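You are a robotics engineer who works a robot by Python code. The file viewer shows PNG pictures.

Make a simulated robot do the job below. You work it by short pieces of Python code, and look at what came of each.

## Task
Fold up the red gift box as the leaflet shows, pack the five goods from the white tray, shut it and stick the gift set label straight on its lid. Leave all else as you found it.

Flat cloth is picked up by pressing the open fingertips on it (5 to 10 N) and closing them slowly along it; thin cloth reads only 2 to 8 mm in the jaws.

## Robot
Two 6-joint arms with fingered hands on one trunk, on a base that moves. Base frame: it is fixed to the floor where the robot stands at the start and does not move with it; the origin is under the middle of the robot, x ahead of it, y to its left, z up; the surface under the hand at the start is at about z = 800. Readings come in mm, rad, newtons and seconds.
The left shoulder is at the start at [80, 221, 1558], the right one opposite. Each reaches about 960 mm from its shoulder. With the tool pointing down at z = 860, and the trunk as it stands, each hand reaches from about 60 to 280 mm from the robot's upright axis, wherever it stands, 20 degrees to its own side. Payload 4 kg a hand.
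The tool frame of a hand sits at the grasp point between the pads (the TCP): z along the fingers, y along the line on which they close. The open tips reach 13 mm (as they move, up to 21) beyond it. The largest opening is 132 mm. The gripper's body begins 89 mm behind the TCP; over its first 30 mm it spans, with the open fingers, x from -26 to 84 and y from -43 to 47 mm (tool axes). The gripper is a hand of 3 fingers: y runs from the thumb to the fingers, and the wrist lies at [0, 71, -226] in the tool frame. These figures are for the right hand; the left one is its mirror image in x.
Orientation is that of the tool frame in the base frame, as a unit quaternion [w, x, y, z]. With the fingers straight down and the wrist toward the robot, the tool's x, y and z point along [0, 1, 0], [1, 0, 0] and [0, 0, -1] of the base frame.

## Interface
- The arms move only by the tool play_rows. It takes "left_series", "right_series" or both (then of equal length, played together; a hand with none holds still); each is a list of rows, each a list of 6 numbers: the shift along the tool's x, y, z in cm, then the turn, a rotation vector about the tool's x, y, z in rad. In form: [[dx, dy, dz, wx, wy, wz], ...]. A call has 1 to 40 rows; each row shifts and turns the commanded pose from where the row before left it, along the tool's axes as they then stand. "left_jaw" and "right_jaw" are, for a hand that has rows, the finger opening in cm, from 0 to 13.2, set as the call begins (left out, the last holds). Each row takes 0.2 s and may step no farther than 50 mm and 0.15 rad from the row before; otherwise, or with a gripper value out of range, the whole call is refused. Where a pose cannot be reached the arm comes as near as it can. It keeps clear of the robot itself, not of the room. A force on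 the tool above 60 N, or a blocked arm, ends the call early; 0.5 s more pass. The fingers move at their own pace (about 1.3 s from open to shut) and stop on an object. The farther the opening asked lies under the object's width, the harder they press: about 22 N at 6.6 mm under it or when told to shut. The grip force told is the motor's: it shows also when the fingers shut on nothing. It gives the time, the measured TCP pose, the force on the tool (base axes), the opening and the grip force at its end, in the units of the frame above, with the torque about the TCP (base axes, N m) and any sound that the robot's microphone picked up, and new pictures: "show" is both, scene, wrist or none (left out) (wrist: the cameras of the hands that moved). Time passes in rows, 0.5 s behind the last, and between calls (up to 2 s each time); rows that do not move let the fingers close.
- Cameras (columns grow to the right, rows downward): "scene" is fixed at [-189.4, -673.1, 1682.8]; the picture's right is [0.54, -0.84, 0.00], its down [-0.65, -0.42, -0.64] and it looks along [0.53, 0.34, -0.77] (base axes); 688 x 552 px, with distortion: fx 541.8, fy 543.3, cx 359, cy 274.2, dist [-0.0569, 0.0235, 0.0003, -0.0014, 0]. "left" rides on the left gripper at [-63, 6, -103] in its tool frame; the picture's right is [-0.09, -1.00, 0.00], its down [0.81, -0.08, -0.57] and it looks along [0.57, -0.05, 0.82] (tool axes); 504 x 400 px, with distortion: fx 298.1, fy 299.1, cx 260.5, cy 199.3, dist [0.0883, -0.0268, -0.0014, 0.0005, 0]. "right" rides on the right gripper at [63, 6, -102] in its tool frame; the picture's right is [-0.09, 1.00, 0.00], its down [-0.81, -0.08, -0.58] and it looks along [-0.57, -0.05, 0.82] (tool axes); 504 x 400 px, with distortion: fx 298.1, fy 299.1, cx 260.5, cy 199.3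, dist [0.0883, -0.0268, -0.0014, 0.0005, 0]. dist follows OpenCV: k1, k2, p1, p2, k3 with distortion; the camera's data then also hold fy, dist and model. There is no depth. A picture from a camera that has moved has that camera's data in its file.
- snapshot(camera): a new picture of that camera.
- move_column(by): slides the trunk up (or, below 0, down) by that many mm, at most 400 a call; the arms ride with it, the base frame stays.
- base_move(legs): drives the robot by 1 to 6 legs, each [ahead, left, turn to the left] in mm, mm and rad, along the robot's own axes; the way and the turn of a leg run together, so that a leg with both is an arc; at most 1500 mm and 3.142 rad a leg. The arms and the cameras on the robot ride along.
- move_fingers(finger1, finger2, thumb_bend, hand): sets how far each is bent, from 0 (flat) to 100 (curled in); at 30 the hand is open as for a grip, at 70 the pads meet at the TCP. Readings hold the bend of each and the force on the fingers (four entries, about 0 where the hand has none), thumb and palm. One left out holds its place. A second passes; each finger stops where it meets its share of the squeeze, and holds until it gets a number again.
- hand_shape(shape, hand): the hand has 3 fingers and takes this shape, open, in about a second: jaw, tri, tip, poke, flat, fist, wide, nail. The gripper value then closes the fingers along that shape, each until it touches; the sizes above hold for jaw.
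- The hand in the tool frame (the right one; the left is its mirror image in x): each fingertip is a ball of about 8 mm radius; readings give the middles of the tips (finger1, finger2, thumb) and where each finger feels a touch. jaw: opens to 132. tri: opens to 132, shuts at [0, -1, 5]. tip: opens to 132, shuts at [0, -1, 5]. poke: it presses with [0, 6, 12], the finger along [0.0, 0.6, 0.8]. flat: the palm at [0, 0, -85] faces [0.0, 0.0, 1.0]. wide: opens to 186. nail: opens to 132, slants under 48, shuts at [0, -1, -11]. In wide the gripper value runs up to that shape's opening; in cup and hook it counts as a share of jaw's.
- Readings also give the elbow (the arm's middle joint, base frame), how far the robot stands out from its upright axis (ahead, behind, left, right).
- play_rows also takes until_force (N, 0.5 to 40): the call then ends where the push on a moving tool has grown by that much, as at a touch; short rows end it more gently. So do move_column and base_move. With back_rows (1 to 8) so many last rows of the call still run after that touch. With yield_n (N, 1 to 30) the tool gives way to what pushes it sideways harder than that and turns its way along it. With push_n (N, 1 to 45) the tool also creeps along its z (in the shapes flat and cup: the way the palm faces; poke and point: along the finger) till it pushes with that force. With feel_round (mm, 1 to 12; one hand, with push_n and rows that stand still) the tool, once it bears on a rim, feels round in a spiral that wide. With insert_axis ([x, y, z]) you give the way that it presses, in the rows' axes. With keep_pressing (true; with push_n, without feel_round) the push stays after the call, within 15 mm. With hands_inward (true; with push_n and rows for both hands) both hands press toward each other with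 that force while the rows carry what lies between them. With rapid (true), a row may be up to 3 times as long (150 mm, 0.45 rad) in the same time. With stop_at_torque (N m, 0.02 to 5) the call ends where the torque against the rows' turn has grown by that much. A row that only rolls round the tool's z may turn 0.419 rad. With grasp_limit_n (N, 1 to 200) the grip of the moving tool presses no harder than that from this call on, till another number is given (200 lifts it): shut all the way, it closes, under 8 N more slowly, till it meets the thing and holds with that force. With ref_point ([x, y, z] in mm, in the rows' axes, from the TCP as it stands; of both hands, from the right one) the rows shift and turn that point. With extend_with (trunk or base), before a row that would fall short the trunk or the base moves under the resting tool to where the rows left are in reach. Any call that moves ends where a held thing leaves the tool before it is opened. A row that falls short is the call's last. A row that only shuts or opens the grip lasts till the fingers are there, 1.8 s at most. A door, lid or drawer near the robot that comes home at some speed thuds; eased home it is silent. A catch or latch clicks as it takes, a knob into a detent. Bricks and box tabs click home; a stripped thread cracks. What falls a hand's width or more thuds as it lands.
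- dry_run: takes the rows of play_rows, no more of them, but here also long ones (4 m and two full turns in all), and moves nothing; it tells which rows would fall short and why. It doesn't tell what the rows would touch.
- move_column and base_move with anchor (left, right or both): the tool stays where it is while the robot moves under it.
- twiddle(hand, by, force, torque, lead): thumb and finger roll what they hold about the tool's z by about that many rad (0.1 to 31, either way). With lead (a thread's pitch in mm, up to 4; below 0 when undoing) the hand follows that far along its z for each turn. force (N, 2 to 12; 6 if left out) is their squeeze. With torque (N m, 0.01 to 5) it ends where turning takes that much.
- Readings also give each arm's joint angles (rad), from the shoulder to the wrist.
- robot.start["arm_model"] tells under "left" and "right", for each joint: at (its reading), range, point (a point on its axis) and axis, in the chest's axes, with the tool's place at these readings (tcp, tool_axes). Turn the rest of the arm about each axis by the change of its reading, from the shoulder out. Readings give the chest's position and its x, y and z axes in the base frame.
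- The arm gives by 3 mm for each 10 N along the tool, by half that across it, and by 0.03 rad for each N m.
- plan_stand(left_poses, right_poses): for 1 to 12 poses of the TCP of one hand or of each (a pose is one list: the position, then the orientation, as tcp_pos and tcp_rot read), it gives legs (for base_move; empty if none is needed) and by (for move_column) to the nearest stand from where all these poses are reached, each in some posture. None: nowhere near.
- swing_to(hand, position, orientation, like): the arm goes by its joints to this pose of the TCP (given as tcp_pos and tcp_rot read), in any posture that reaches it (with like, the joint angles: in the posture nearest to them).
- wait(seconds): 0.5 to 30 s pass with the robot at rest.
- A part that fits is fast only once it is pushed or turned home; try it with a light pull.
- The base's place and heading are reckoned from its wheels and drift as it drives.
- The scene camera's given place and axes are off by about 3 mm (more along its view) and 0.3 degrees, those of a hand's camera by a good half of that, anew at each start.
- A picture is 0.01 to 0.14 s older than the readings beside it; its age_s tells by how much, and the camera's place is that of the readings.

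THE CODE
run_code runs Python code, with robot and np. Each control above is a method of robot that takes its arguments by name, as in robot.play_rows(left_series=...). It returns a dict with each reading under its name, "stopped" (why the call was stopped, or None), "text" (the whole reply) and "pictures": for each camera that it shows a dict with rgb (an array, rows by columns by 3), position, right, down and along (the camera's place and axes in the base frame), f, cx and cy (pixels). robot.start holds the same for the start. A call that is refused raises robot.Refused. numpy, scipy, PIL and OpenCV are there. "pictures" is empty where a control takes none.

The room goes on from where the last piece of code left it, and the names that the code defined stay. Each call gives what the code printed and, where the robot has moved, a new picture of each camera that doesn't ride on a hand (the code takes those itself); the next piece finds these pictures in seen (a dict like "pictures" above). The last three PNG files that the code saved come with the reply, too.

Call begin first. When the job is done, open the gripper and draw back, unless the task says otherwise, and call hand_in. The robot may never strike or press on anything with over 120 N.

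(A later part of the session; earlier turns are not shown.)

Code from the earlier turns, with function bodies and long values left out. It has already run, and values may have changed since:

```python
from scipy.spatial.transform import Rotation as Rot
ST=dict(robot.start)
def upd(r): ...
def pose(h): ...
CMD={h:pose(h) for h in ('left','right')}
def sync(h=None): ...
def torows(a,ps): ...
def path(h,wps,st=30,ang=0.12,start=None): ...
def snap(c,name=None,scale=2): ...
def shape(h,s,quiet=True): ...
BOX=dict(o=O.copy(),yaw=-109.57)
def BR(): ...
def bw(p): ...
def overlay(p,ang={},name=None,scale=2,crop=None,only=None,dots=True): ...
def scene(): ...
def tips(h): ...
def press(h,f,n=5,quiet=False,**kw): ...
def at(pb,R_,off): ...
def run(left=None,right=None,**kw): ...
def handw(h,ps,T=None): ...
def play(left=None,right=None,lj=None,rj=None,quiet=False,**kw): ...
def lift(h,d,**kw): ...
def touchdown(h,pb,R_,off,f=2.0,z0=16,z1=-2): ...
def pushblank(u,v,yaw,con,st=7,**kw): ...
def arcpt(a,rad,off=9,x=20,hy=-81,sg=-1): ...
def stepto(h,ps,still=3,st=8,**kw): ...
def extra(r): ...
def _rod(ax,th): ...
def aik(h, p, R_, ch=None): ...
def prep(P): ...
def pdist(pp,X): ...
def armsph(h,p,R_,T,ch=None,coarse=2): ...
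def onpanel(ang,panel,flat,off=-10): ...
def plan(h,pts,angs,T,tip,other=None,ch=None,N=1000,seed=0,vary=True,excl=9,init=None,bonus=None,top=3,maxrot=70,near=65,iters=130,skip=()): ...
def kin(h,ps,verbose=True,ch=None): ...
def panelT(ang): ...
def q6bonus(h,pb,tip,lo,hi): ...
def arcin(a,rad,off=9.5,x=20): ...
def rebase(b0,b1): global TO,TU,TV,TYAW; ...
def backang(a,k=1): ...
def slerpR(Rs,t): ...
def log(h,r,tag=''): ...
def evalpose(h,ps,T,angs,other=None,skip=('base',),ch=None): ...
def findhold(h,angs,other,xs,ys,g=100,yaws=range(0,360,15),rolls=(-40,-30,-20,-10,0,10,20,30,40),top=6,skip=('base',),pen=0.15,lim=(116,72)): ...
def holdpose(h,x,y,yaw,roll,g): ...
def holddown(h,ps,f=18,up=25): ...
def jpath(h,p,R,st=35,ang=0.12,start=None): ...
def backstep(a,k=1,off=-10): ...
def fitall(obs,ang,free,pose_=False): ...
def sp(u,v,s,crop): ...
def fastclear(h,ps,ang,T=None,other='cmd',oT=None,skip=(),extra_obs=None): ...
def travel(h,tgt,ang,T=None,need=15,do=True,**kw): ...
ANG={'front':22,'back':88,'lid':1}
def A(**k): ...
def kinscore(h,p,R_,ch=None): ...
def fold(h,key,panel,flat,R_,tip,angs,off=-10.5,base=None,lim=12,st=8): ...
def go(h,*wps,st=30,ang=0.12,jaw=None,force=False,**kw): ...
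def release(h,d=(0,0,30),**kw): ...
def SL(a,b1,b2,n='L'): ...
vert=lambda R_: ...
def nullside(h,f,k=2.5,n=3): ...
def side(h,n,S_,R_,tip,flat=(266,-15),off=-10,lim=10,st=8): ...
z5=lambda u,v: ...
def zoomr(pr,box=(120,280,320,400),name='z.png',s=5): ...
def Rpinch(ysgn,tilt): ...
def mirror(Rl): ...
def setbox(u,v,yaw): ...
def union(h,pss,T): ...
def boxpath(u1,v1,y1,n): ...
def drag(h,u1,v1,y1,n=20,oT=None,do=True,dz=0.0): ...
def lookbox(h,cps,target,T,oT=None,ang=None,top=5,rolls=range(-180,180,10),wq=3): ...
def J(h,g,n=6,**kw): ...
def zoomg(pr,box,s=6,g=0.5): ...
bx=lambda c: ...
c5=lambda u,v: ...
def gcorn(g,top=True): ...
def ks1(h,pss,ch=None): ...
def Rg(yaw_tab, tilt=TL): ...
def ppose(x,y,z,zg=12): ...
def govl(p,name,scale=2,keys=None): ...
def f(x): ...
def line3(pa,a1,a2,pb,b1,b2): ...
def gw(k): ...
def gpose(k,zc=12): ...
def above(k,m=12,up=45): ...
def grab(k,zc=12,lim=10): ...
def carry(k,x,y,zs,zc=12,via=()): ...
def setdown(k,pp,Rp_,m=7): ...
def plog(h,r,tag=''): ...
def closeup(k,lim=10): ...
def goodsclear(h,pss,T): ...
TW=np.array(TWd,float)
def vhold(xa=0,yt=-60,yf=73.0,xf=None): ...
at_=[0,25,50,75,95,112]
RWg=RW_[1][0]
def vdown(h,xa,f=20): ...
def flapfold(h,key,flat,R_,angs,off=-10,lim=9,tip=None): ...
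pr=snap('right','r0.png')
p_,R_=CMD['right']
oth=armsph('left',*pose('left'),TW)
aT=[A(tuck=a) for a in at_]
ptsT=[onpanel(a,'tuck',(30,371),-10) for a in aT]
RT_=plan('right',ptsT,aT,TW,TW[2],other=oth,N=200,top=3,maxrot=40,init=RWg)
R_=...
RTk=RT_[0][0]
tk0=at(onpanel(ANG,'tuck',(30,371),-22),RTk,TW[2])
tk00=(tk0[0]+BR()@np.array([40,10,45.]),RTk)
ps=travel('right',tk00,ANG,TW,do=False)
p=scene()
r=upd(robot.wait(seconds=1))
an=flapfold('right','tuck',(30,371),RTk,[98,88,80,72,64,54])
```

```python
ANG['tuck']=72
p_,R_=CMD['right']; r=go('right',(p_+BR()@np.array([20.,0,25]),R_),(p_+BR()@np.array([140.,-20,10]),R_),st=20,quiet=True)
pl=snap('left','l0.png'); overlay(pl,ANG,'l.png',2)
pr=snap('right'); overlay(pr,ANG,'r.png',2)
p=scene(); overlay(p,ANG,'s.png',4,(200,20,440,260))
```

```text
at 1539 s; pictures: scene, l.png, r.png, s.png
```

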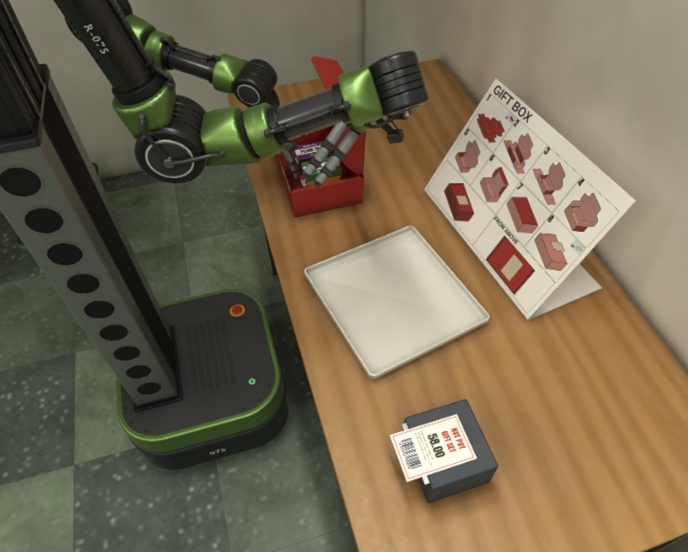

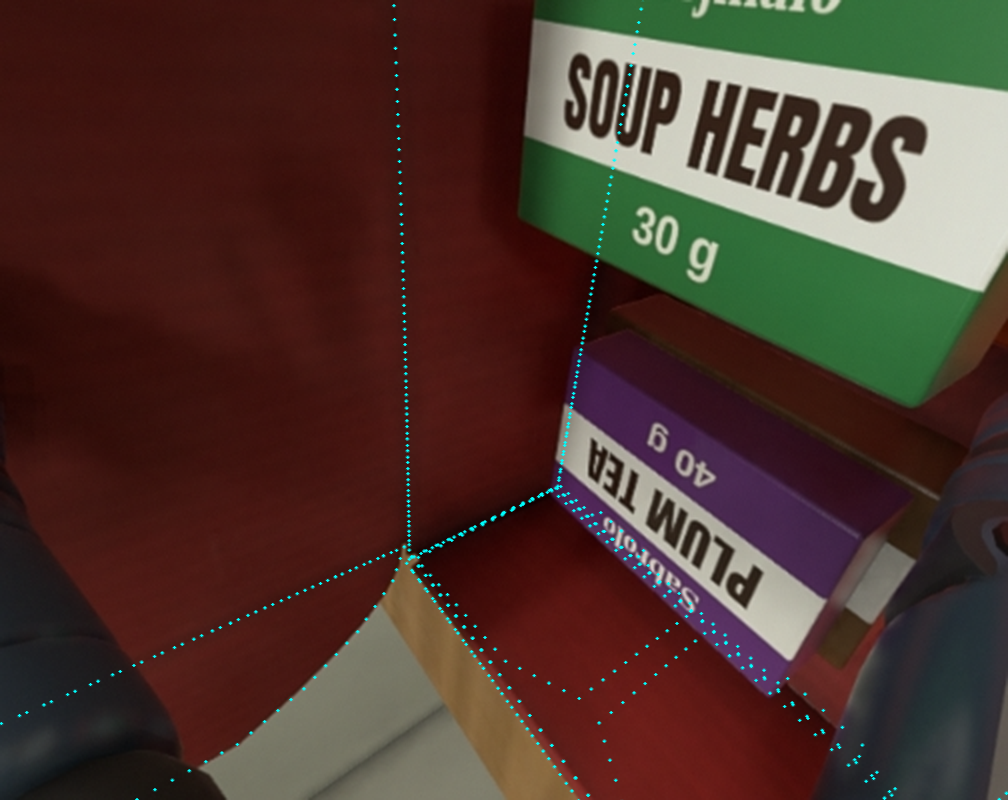

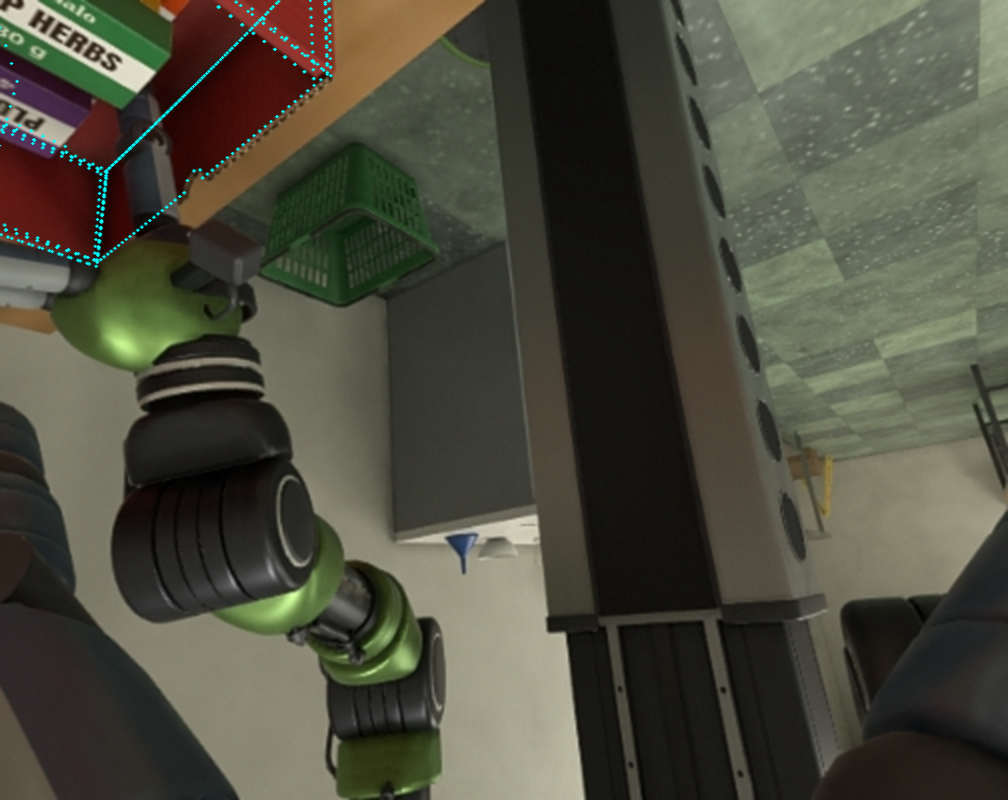

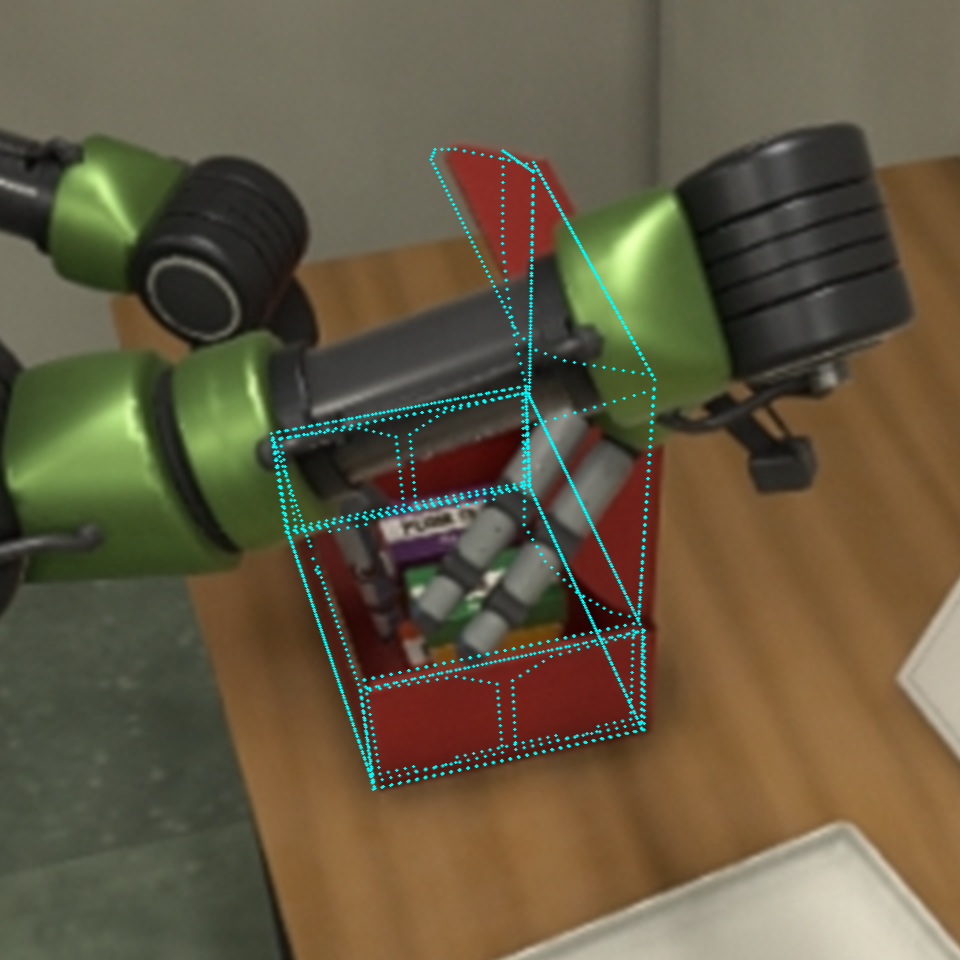

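```python
ANG['back']=85.5; ANG['lid']=1.0
def vout(h):
    sync(h); r=lift(h,(0,0,12)); 
    r=upd(robot.move_fingers(finger1=48,finger2=48,hand=h)); print(ST[h+'_fingertips'],tips(h).tolist(),r['stopped'])
    T=np.array(ST[h+'_fingertips'],float); p_,R_=CMD[h]
    ps=path(h,[(p_+[0,0,78],R_),(p_+BR()@np.array([0,-75,100.]),R_)],15)
    print(fastclear(h,ps,ANG,T,oT=TW,skip=('base',)).min(0).round(),goodsclear(h,ps,T)); kin(h,ps)
    return ps,T
ps,Tc=vout('left')
p=scene(); overlay(p,ANG,'s.png',4,(200,20,440,260))
```

```text
[[-11.8, 62.0, 7.9], [11.7, 60.2, 7.8], [0.6, -101.4, -14.9]] [[11.2, 67.2, 134.0], [-12.3, 66.0, 132.6], [-0.8, -46.3, 14.2]] None
[ 30. 228.   8. 112. 999.] 7.7
left kin min 51.1 at 11/12 q [-0.74 -0.42  2.07 -0.14 -1.5   0.74] slack 183 maxjump 0.05 end [-0.74 -0.42  2.07 -0.14 -1.5   0.74]
at 1541 s; pictures: scene, s.png
```

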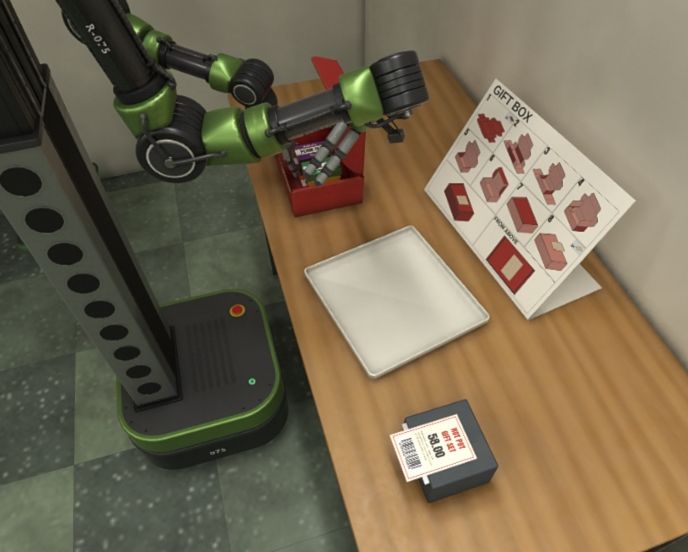

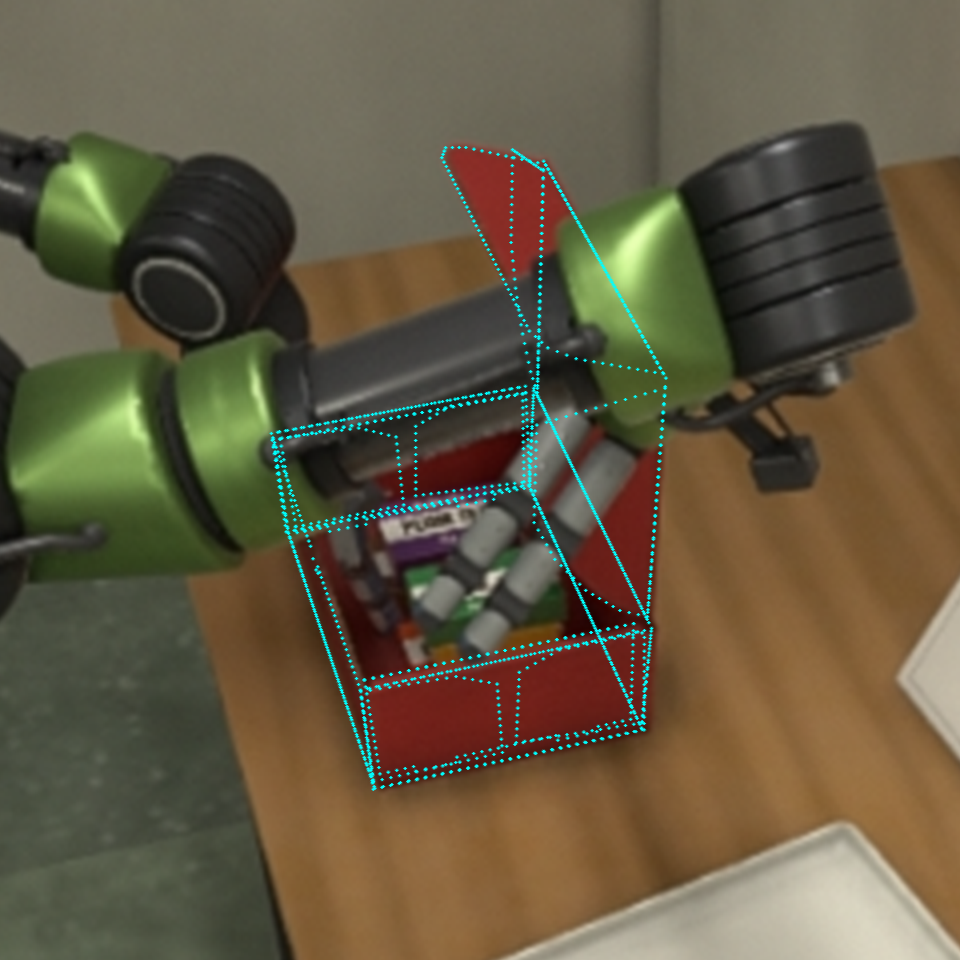

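```python
r=run(left=ps,quiet=True); plog('left',r)
r=go('left',(CMD['left'][0]+BR()@np.array([-150,-20,0.]),CMD['left'][1]),st=25,quiet=True)
shape('left','wide')
oth=armsph('right',*vhold(0.5,-45,77),TW)
aW=[A(wL=a) for a in (0,25,50,75,100,131)]; ptsW=[onpanel(a,'wL',(-167,256),-10) for a in aW]
RW_=plan('left',ptsW,aW,TW,TW[2],other=oth,N=900,top=4,maxrot=30)
for R_ in RW_: print(aik('left',*at(ptsW[0],R_[0],TW[2]))[0].round(2),aik('left',*at(ptsW[-1],R_[-1],TW[2]))[0].round(2))
```

```text
F [-0.3  0.2  0.8] ff [0.0, 0.1, 0.0] gap 132.7 tcp [ -1.9 -55.2 184.7]  
score 23.1 {'kin': 20.8, 'table': 144.2, 'leaf': 313.1, 'box': 21.0, 'other': 60.7} z [ 0.59 -0.59 -0.55] [ 0.83 -0.21 -0.51] y [-0.5  -0.8   0.32] [-0.28 -0.96 -0.07] thumb [ 0.76 -0.08 -0.64] [ 0.85  0.33 -0.4 ]
score 22.7 {'kin': 20.1, 'table': 139.0, 'leaf': 312.3, 'box': 20.2, 'other': 60.3} z [ 0.45 -0.54 -0.71] [ 0.66 -0.27 -0.7 ] y [-0.65 -0.74  0.16] [-0.49 -0.87 -0.12] thumb [ 0.72 -0.07 -0.69] [ 0.81  0.22 -0.54]
score 21.2 {'kin': 19.2, 'table': 207.4, 'leaf': 312.4, 'box': 18.9, 'other': 29.3} z [ 0.94 -0.28 -0.19] [ 0.99 -0.09 -0.12] y [ 0.08 -0.37  0.92] [ 0.05 -0.57  0.82] thumb [ 0.76 -0.04 -0.65] [ 0.81  0.23 -0.54]
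score 19.5 {'kin': 17.2, 'table': 214.6, 'leaf': 311.4, 'box': 17.4, 'other': 44.8} z [ 0.93 -0.11 -0.35] [ 0.97 -0.1  -0.2 ] y [ 0.33 -0.12  0.94] [ 0.14 -0.41  0.9 ] thumb [ 0.62 -0.03 -0.79] [ 0.75  0.13 -0.64]
[[ 0.46  0.34  1.13  0.83 -1.8   2.68]] [[ 0.51 -0.12  1.49  1.22 -1.5   2.53]]
[[ 0.46  0.33  1.17  0.82 -1.8   2.38]] [[ 0.46 -0.07  1.54  1.09 -1.57  2.36]]
[[ 0.41  0.32  1.25  0.7  -1.81 -2.37]] [[ 0.39 -0.09  1.66  0.9  -1.57 -2.36]]
[[ 0.32  0.28  1.4   0.51 -1.83 -1.97]] [[ 0.32 -0.03  1.69  0.75 -1.66 -2.14]]
at 1547 s; pictures: scene
```

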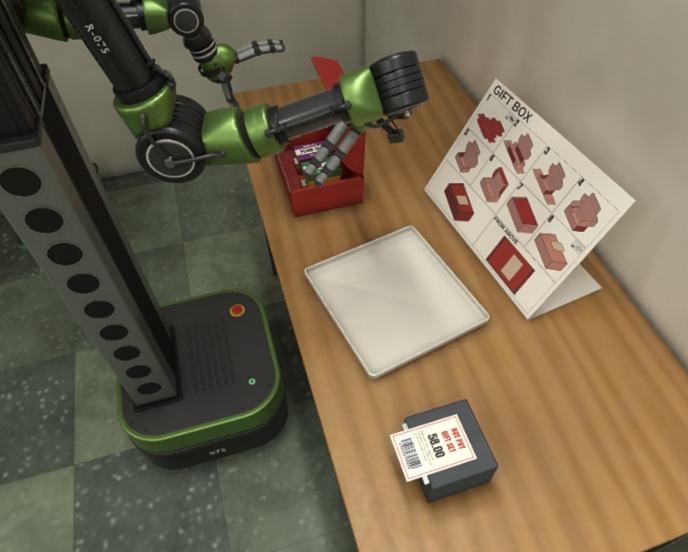

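```python
RWl=RW_[1]
preW=at(np.array([-215,108,185.]),RWl[0],TW[2]); print(ks1('left',[preW]))
ps=travel('left',preW,ANG,TW,do=False); print(fastclear('left',ps,ANG,TW,oT=TW).min(0).round()); r=run(left=ps,quiet=True)
v1=vhold(1.0,-45,76); pre=(v1[0]+BR()@np.array([0,-80,105.]),v1[1])
ps=travel('right',pre,ANG,TW,do=False); print(fastclear('right',ps,ANG,TW,oT=TW).min(0).round()); r=run(right=ps,quiet=True)
r=upd(robot.move_fingers(finger1=48,finger2=48,hand='right')); Tc=np.array(ST['right_fingertips'],float); print(Tc)
ps=path('right',[(v1[0]+[0,0,84],v1[1]),(v1[0]+[0,0,8],v1[1])],10); print(fastclear('right',ps,ANG,Tc,oT=TW,skip=('base',)).min(0).round(),goodsclear('right',ps,Tc))
pr=snap('right','r0.png'); overlay(pr,ANG,'r.png',2)
```

```text
[15.77476811]
left jpath n 29 q [-0.03 -0.64  2.19 -0.01 -1.35  0.03] -> [ 0.53  0.41  1.07  0.8  -1.85  2.32] zmin 890
left travel bump [-60, 0, 40] minclear 33 rows 29
[107. 368.  33. 286. 999.]
right jpath n 28 q [ 0.22  0.12  1.78  0.94 -2.01  2.53] -> [-1.07 -0.15  1.82 -0.21 -1.56  1.06] zmin 975
right travel bump [0, 0, 0] minclear 26 rows 28
[113. 285.  26. 113. 229.]
[[  12.6   60.3    6.7]
 [ -11.5   63.     7.6]
 [  -0.4 -102.3  -14. ]]
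[  9. 213.   8. 116. 999.] 5.7
at 1561 s; pictures: scene, r0.png, r.png
```

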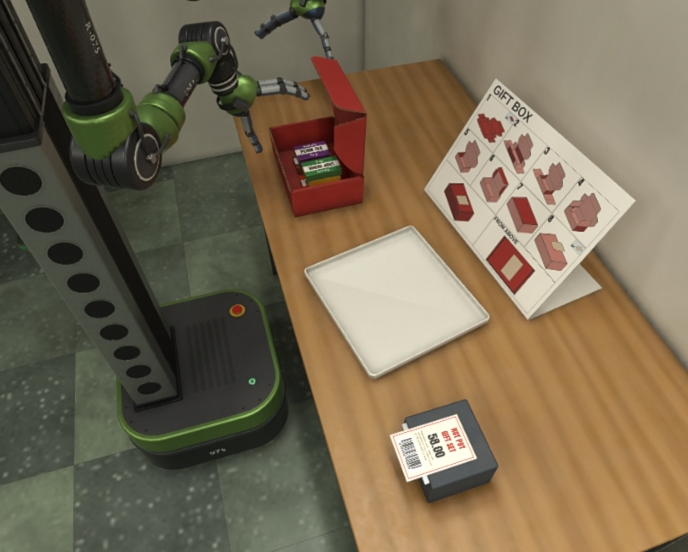

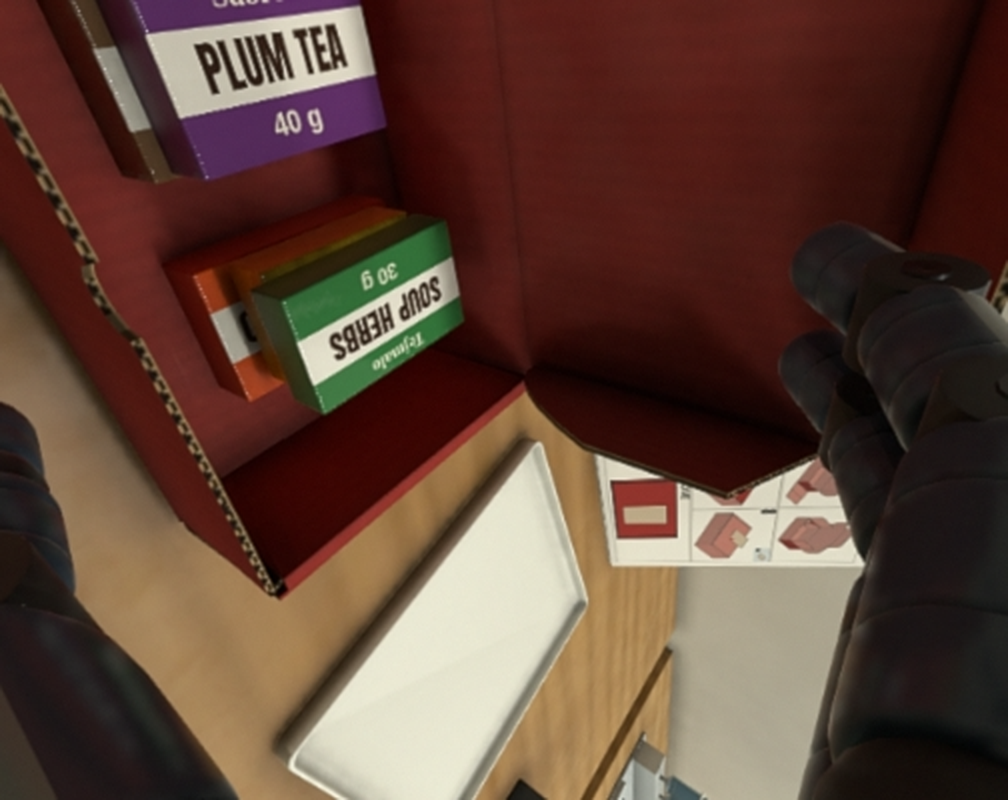

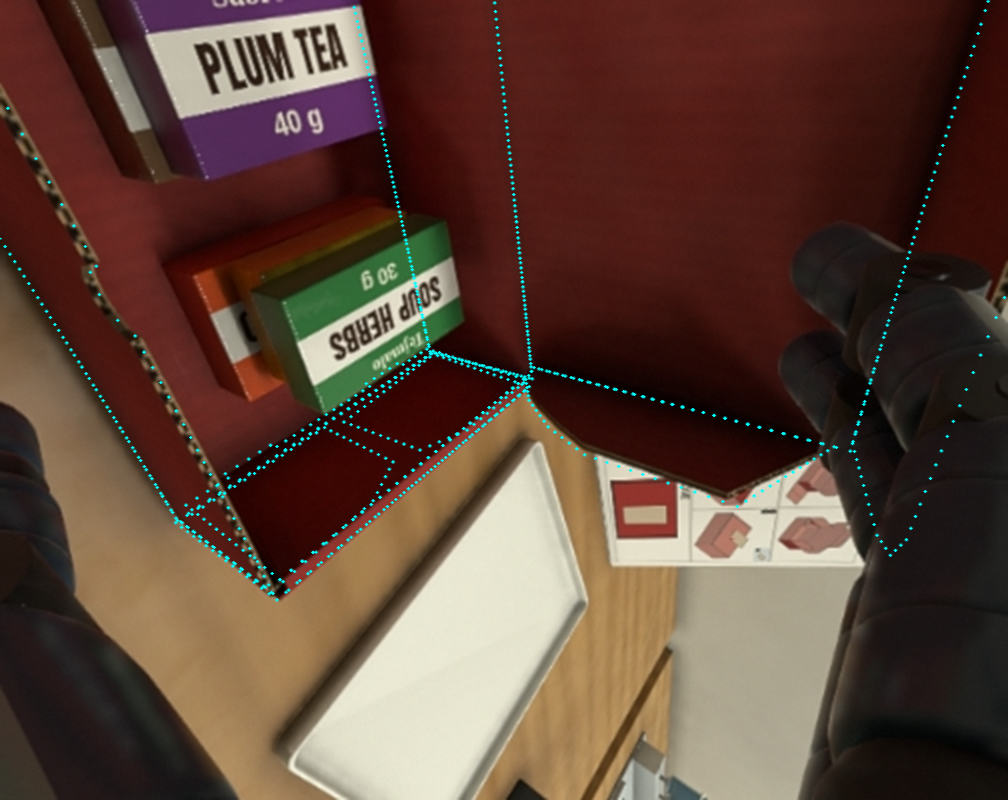

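```python
ANG['wR']=103
r=run(right=ps[:9],quiet=True); r=run(right=ps[9:],until_force=2.5,quiet=True); plog('right',r,'in'); print(tips('right').tolist())
if not r['stopped']:
    r=shape('right','wide'); plog('right',r,'wide'); print(tips('right').tolist())
    pp=path('right',[(v1[0]+[0,0,-6],v1[1])],4); r=upd(robot.play_rows(until_force=3,right_series=torows(CMD['right'],pp))); sync('right')
    r=press('right',18,n=8,quiet=True,insert_axis=[float(x) for x in v1[1].T@np.array([0,0,-1.])]); plog('right',r,'hold'); print(tips('right').tolist())
pl=snap('left'); overlay(pl,ANG,'l.png',2)
p=scene(); overlay(p,ANG,'s.png',4,(200,20,440,260))
```

```text
in F [ 0.2 -0.2  0.1] ff [0.0, 0.0, 0.1] gap 133.4 tcp [ 1.5 25.4 90.3]  
[[-10.7, 56.5, 121.8], [13.1, 56.7, 123.4], [1.7, -46.8, 16.5]]
wide F [-0.3  0.   0.4] ff [0.0, 0.0, 0.0] gap 183.8 tcp [ 1.5 25.3 90.5]  
[[-10.4, 76.9, 176.2], [12.8, 75.7, 176.6], [1.2, -47.8, 16.2]]
hold F [ 3.5  0.1 16. ] ff [0.1, 0.0, 19.0] gap 185.9 tcp [ 1.  27.2 82.7]  
[[-11.6, 80.4, 171.1], [13.5, 80.5, 170.8], [1.9, -47.9, 11.0]]
at 1571 s; pictures: scene, l.png, s.png
```

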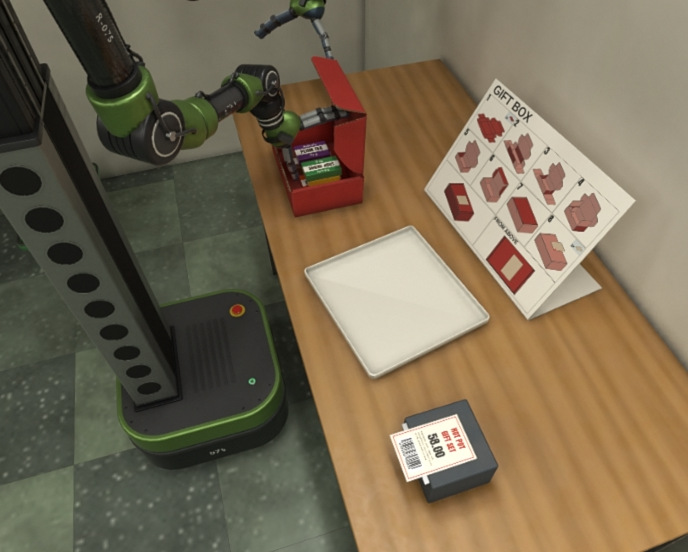

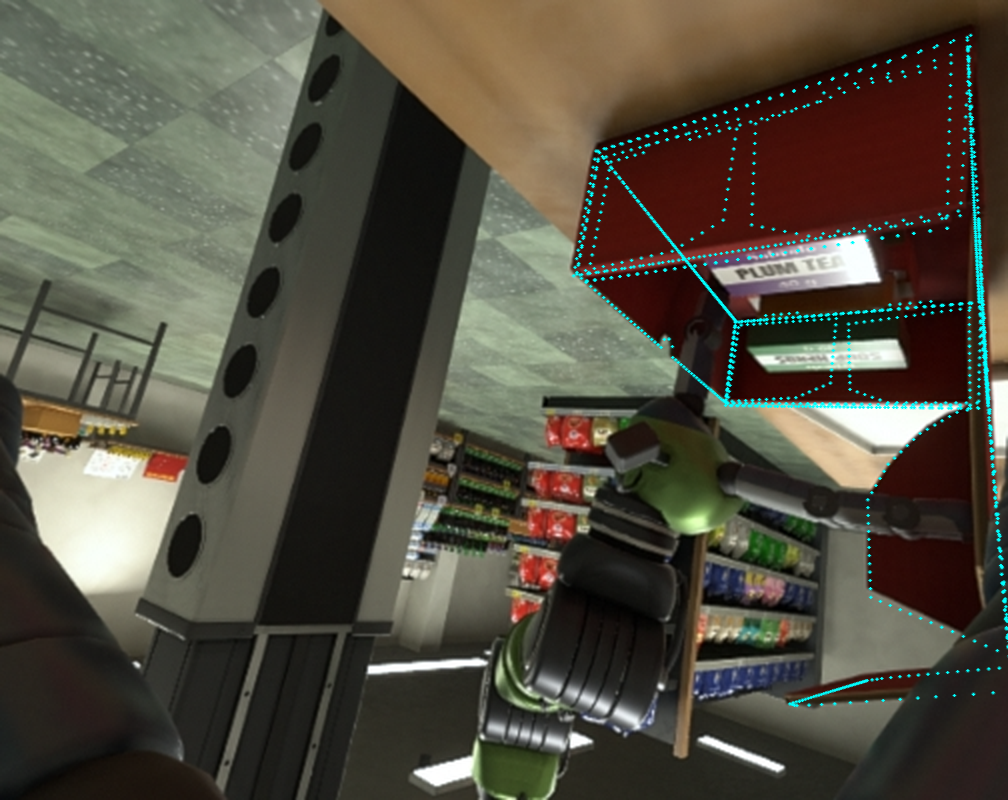

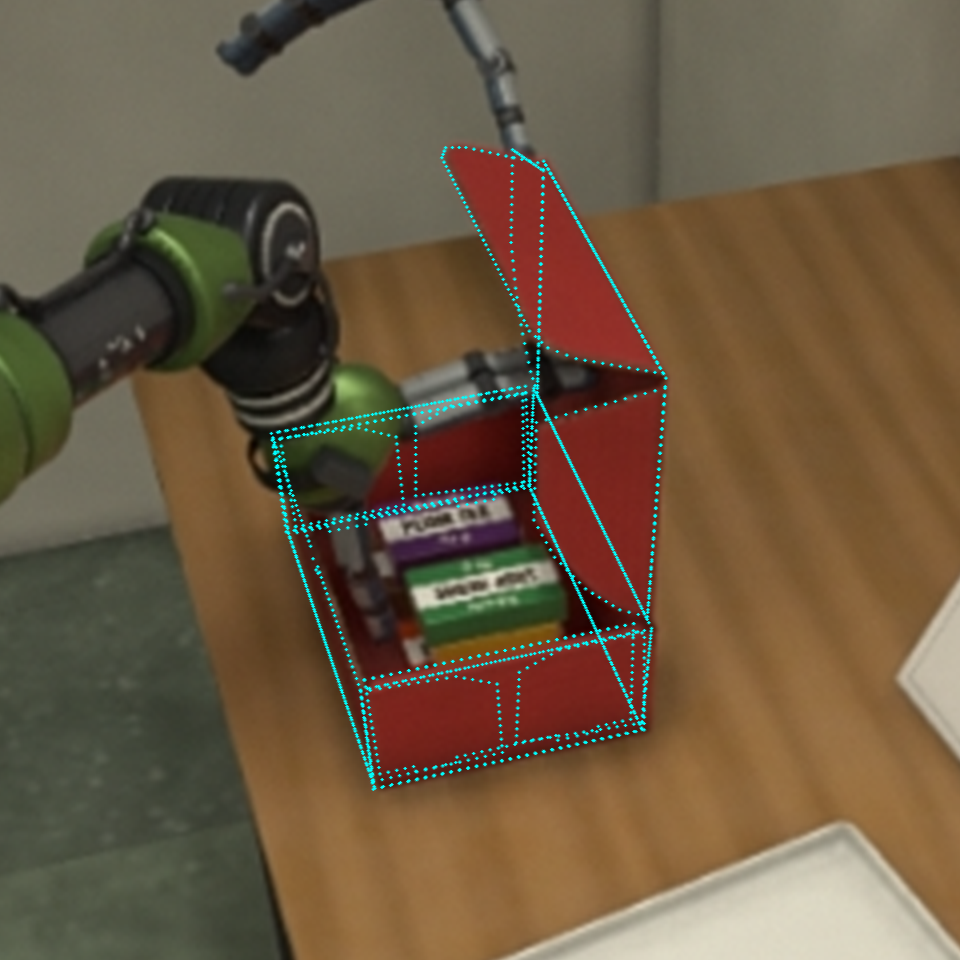

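```python
from scipy.spatial.transform import Slerp
sl=Slerp([0,131],Rot.from_matrix([RWl[0],RWl[-1]]))
Rw=lambda a:sl([min(max(a,0),131)]).as_matrix()[0]
r=stepto('left',at(onpanel(ANG,'wL',(-167,256),-16),Rw(0),TW[2]))
ANG['lid']=2.5
for a in [0,10,20,32,45,58,70,82,94,106,116,124,131]: an=flapfold('left','wL',(-167,256),Rw(a),[a])
r=upd(robot.wait(seconds=14)); plog('left',r)
for a in [120,112,106,100,94,84]: an=flapfold('left','wL',(-167,256),Rw(a),[a])
p_,R_=CMD['left']; r=go('left',(p_+BR()@np.array([-50.,0,25]),R_),st=15,quiet=True)
ANG['wL']=102; ANG['lid']=1
pl=snap('left'); overlay(pl,ANG,'l.png',2)
p=scene(); overlay(p,ANG,'s.png',4,(200,20,440,260))
```

```text
0 tip [-168.1  101.2  172.7] F [-0.1  0.2 -0. ] ff 0.4 oF [ 3.   0.1 17.5] off [0.0, 0.1, 18.2]  
10 tip [-171.2   87.6  172.7] F [0.4 1.4 0.3] ff 1.5 oF [ 3.3  2.2 20. ] off [0.1, 1.3, 19.1]  
20 tip [-171.7   79.8  171. ] F [-0.3  1.8  0.3] ff 2.3 oF [ 1.7  0.7 16.5] off [1.9, 0.3, 24.8]  
32 tip [-168.6   68.2  171.6] F [-0.4  3.1 -0.1] ff 2.7 oF [ 2.3  0.3 19.7] off [1.0, 2.3, 19.5]  
45 tip [-163.    58.6  170.4] F [-1.2  2.5  0.5] ff 2.2 oF [ 1.7  0.8 18.4] off [0.6, 1.8, 19.9]  
58 tip [-155.6   49.2  171.5] F [-1.8  2.  -0.3] ff 2.2 oF [ 1.7  1.3 16.8] off [1.4, 0.4, 16.7]  
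70 tip [-146.7   43.8  173.5] F [-1.8  1.4  0.6] ff 1.6 oF [ 2.4  1.8 19. ] off [0.0, 0.0, 12.3]  
82 tip [-132.8   42.3  172.1] F [-2.2  0.5 -0.5] ff 2.5 oF [ 2.1  2.1 17. ] off [0.0, 0.0, 20.6]  
94 tip [-122.9   38.   170.8] F [-2.1  0.1 -0. ] ff 2.1 oF [ 2.2  2.6 17.8] off [0.1, 0.0, 15.0]  
106 tip [-110.6   33.4  169.4] F [-1.8 -0.2  0.2] ff 1.7 oF [ 1.4  2.  18.6] off [0.0, 0.1, 20.9]  
116 tip [-103.2   39.4  173.1] F [-1.7 -0.4 -0.3] ff 1.6 oF [ 2.   3.3 19.2] off [0.0, 0.0, 18.8]  
124 tip [-96.6  40.7 172.2] F [-1.6 -0.6  0.2] ff 1.7 oF [ 1.6  3.1 16.8] off [0.0, 0.1, 17.8]  
131 tip [-89.1  43.2 171.8] F [-1.3 -0.5  0.2] ff 1.7 oF [ 1.8  3.4 17.6] off [0.0, 0.0, 20.8]  
 F [-1.  -0.8  0.1] ff [0.0, 0.0, 1.2] gap 184.7 tcp [-128.7  -50.3  145.1]  
120 tip [-98.6  40.7 172.8] F [-0.7 -0.5  0.1] ff 1.0 oF [ 0.6  1.9 17.4] off [0.0, 0.0, 17.3]  
112 tip [-105.3   34.4  170.3] F [-0.4 -0.4  0.3] ff 0.4 oF [ 0.4  2.  17.3] off [0.0, 0.0, 17.5]  
106 tip [-111.6   34.9  173.4] F [-0.5 -0.4 -0. ] ff 0.7 oF [ 0.5  1.7 17.4] off [0.1, 0.0, 17.5]  
100 tip [-116.    33.   170.9] F [-0.1 -0.1 -0.1] ff 0.0 oF [ 0.1  1.9 17.2] off [0.1, 0.0, 17.5]  
94 tip [-122.5   36.4  174.3] F [ 0.1 -0.3 -0.1] ff 0.0 oF [ 0.4  1.6 17.4] off [0.0, 0.0, 17.4]  
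84 tip [-131.1   38.7  172.5] F [0.1 0.1 0.1] ff 0.0 oF [ 0.3  1.9 17.6] off [0.1, 0.1, 17.6]
at 1618 s; pictures: scene, l.png, s.png
```

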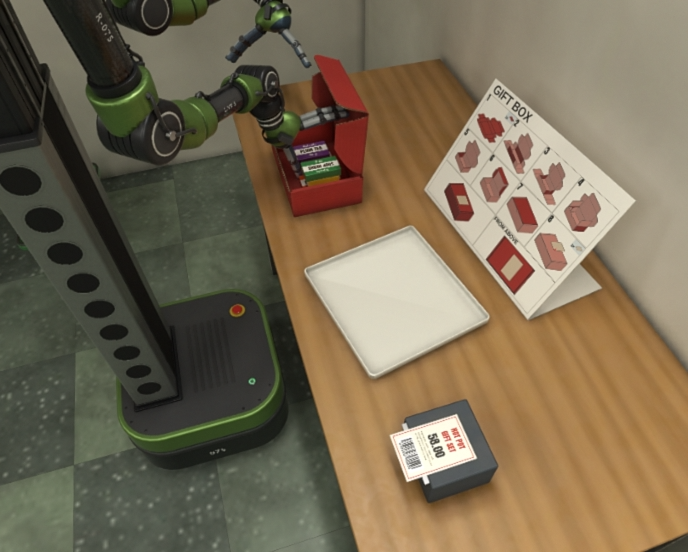

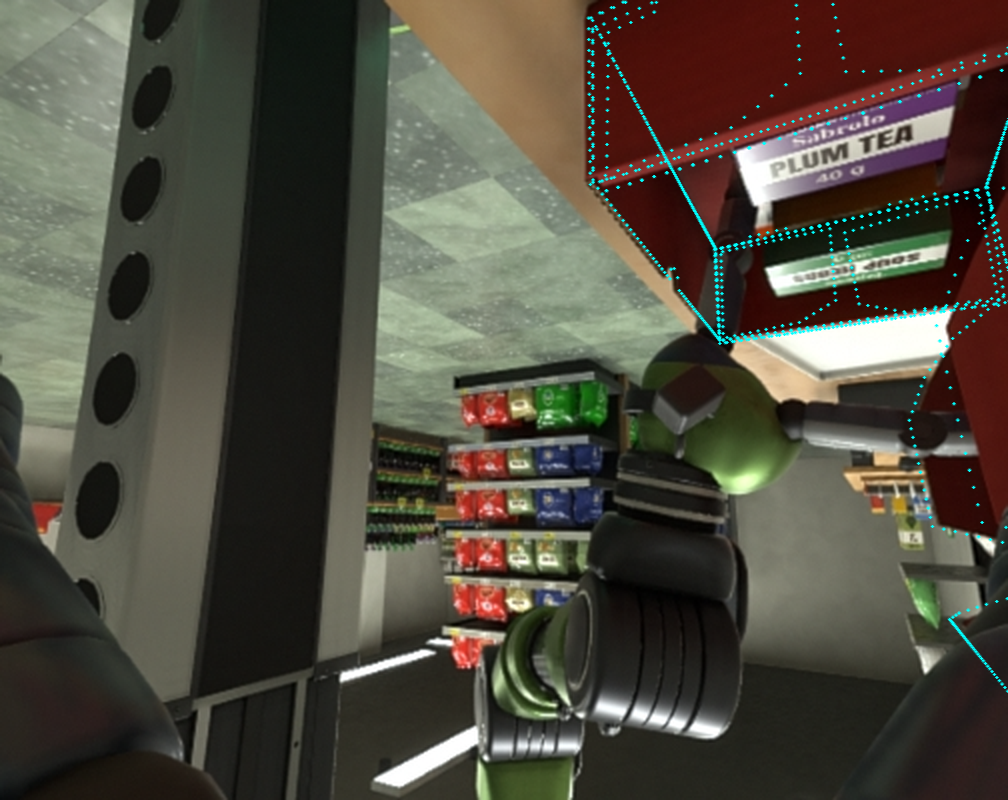

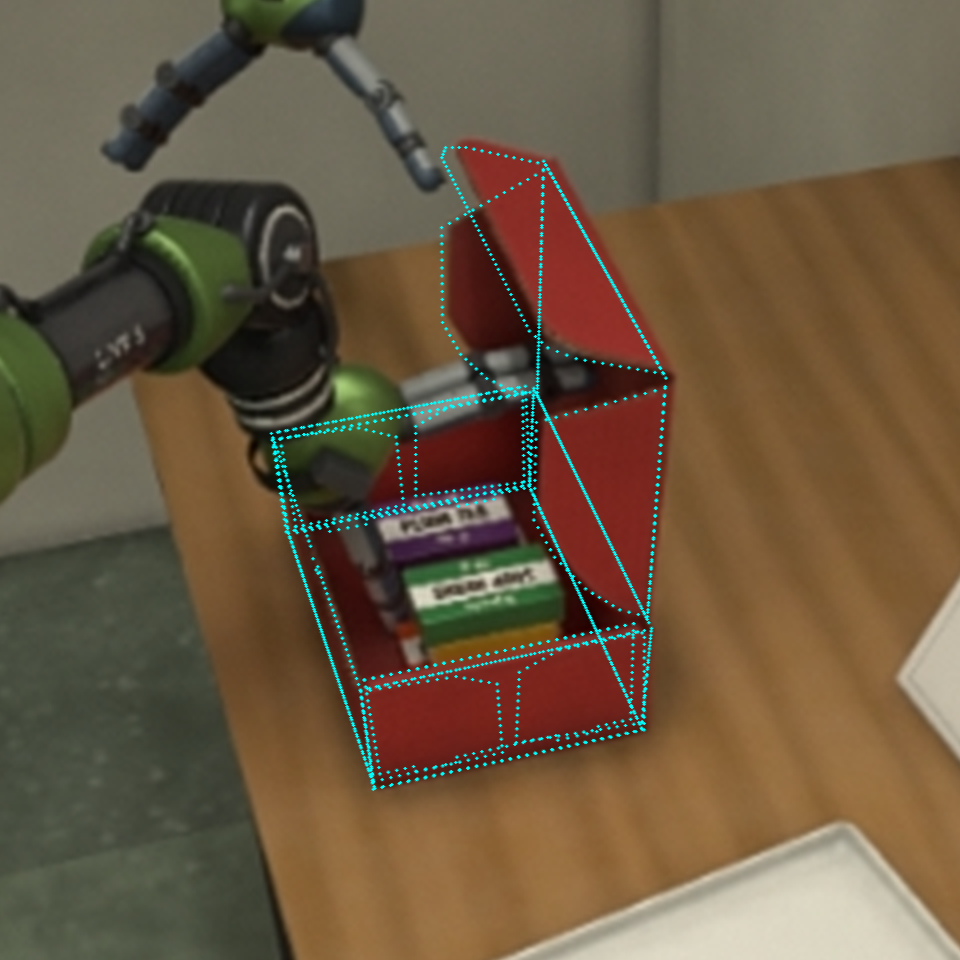

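```python
BOX['o']=bw([-2,0,0]); ANG['lid']=-1
ps,Tc=vout('right'); r=run(right=ps,quiet=True); plog('right',r)
shape('right','wide')
L=lookbox('right',[(x,y,z) for x in (0,40,80) for y in (-230,-190,-150) for z in (260,320)],(0,40,120),TW,oT=TW,wq=3,top=3)
```

```text
[[12.3, 62.1, 7.7], [-11.5, 65.1, 7.1], [-0.5, -102.4, -14.1]] [[-10.8, 67.9, 133.2], [13.0, 69.2, 135.9], [1.7, -47.5, 13.9]] None
[ 34. 219.  12.  88. 999.] 6.0
right kin min 42.1 at 11/12 q [-1.03 -0.13  1.83 -0.18 -1.59  1.02] slack 128 maxjump 0.05 end [-1.03 -0.13  1.83 -0.18 -1.59  1.02]
 F [0.3 0.8 0.2] ff [0.0, 0.1, 0.1] gap 133.8 tcp [  2.6 -51.4 186.1]  
[ 21.5 113.5  63. ] (0, -230, 320) -80 [  -7. -131.  248.] [-0.57  0.71 -0.41] [0.1  0.55 0.83]
[ 21.3 113.5  67.5] (0, -230, 320) -90 [  -7. -132.  247.] [-0.58  0.66 -0.49] [-0.08  0.55  0.83]
[21.3 97.1 66.4] (0, -230, 260) -90 [  -7. -121.  204.] [-0.58  0.72 -0.38] [-0.08  0.41  0.91]
at 1624 s; pictures: scene
```

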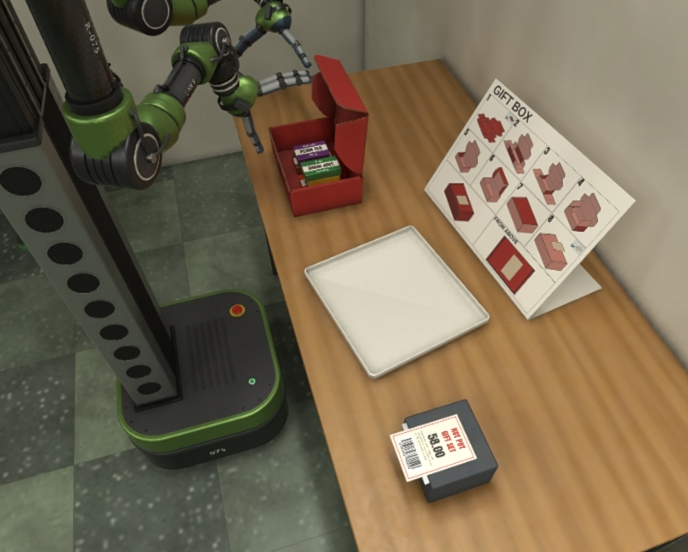

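```python
r=travel('right',L[2],ANG,TW)
pr=snap('right','r0.png'); overlay(pr,ANG,'r.png',2)
p=scene(); overlay(p,ANG,'s.png',4,(200,20,440,260))
```

```text
right jpath n 7 q [-1.03 -0.13  1.83 -0.18 -1.59  1.02] -> [-1.04 -0.49  2.01 -0.06 -1.02  0.51] zmin 987
right travel bump [0, 0, 0] minclear 42 rows 7
at 1627 s; pictures: scene, r0.png, r.png, s.png
```

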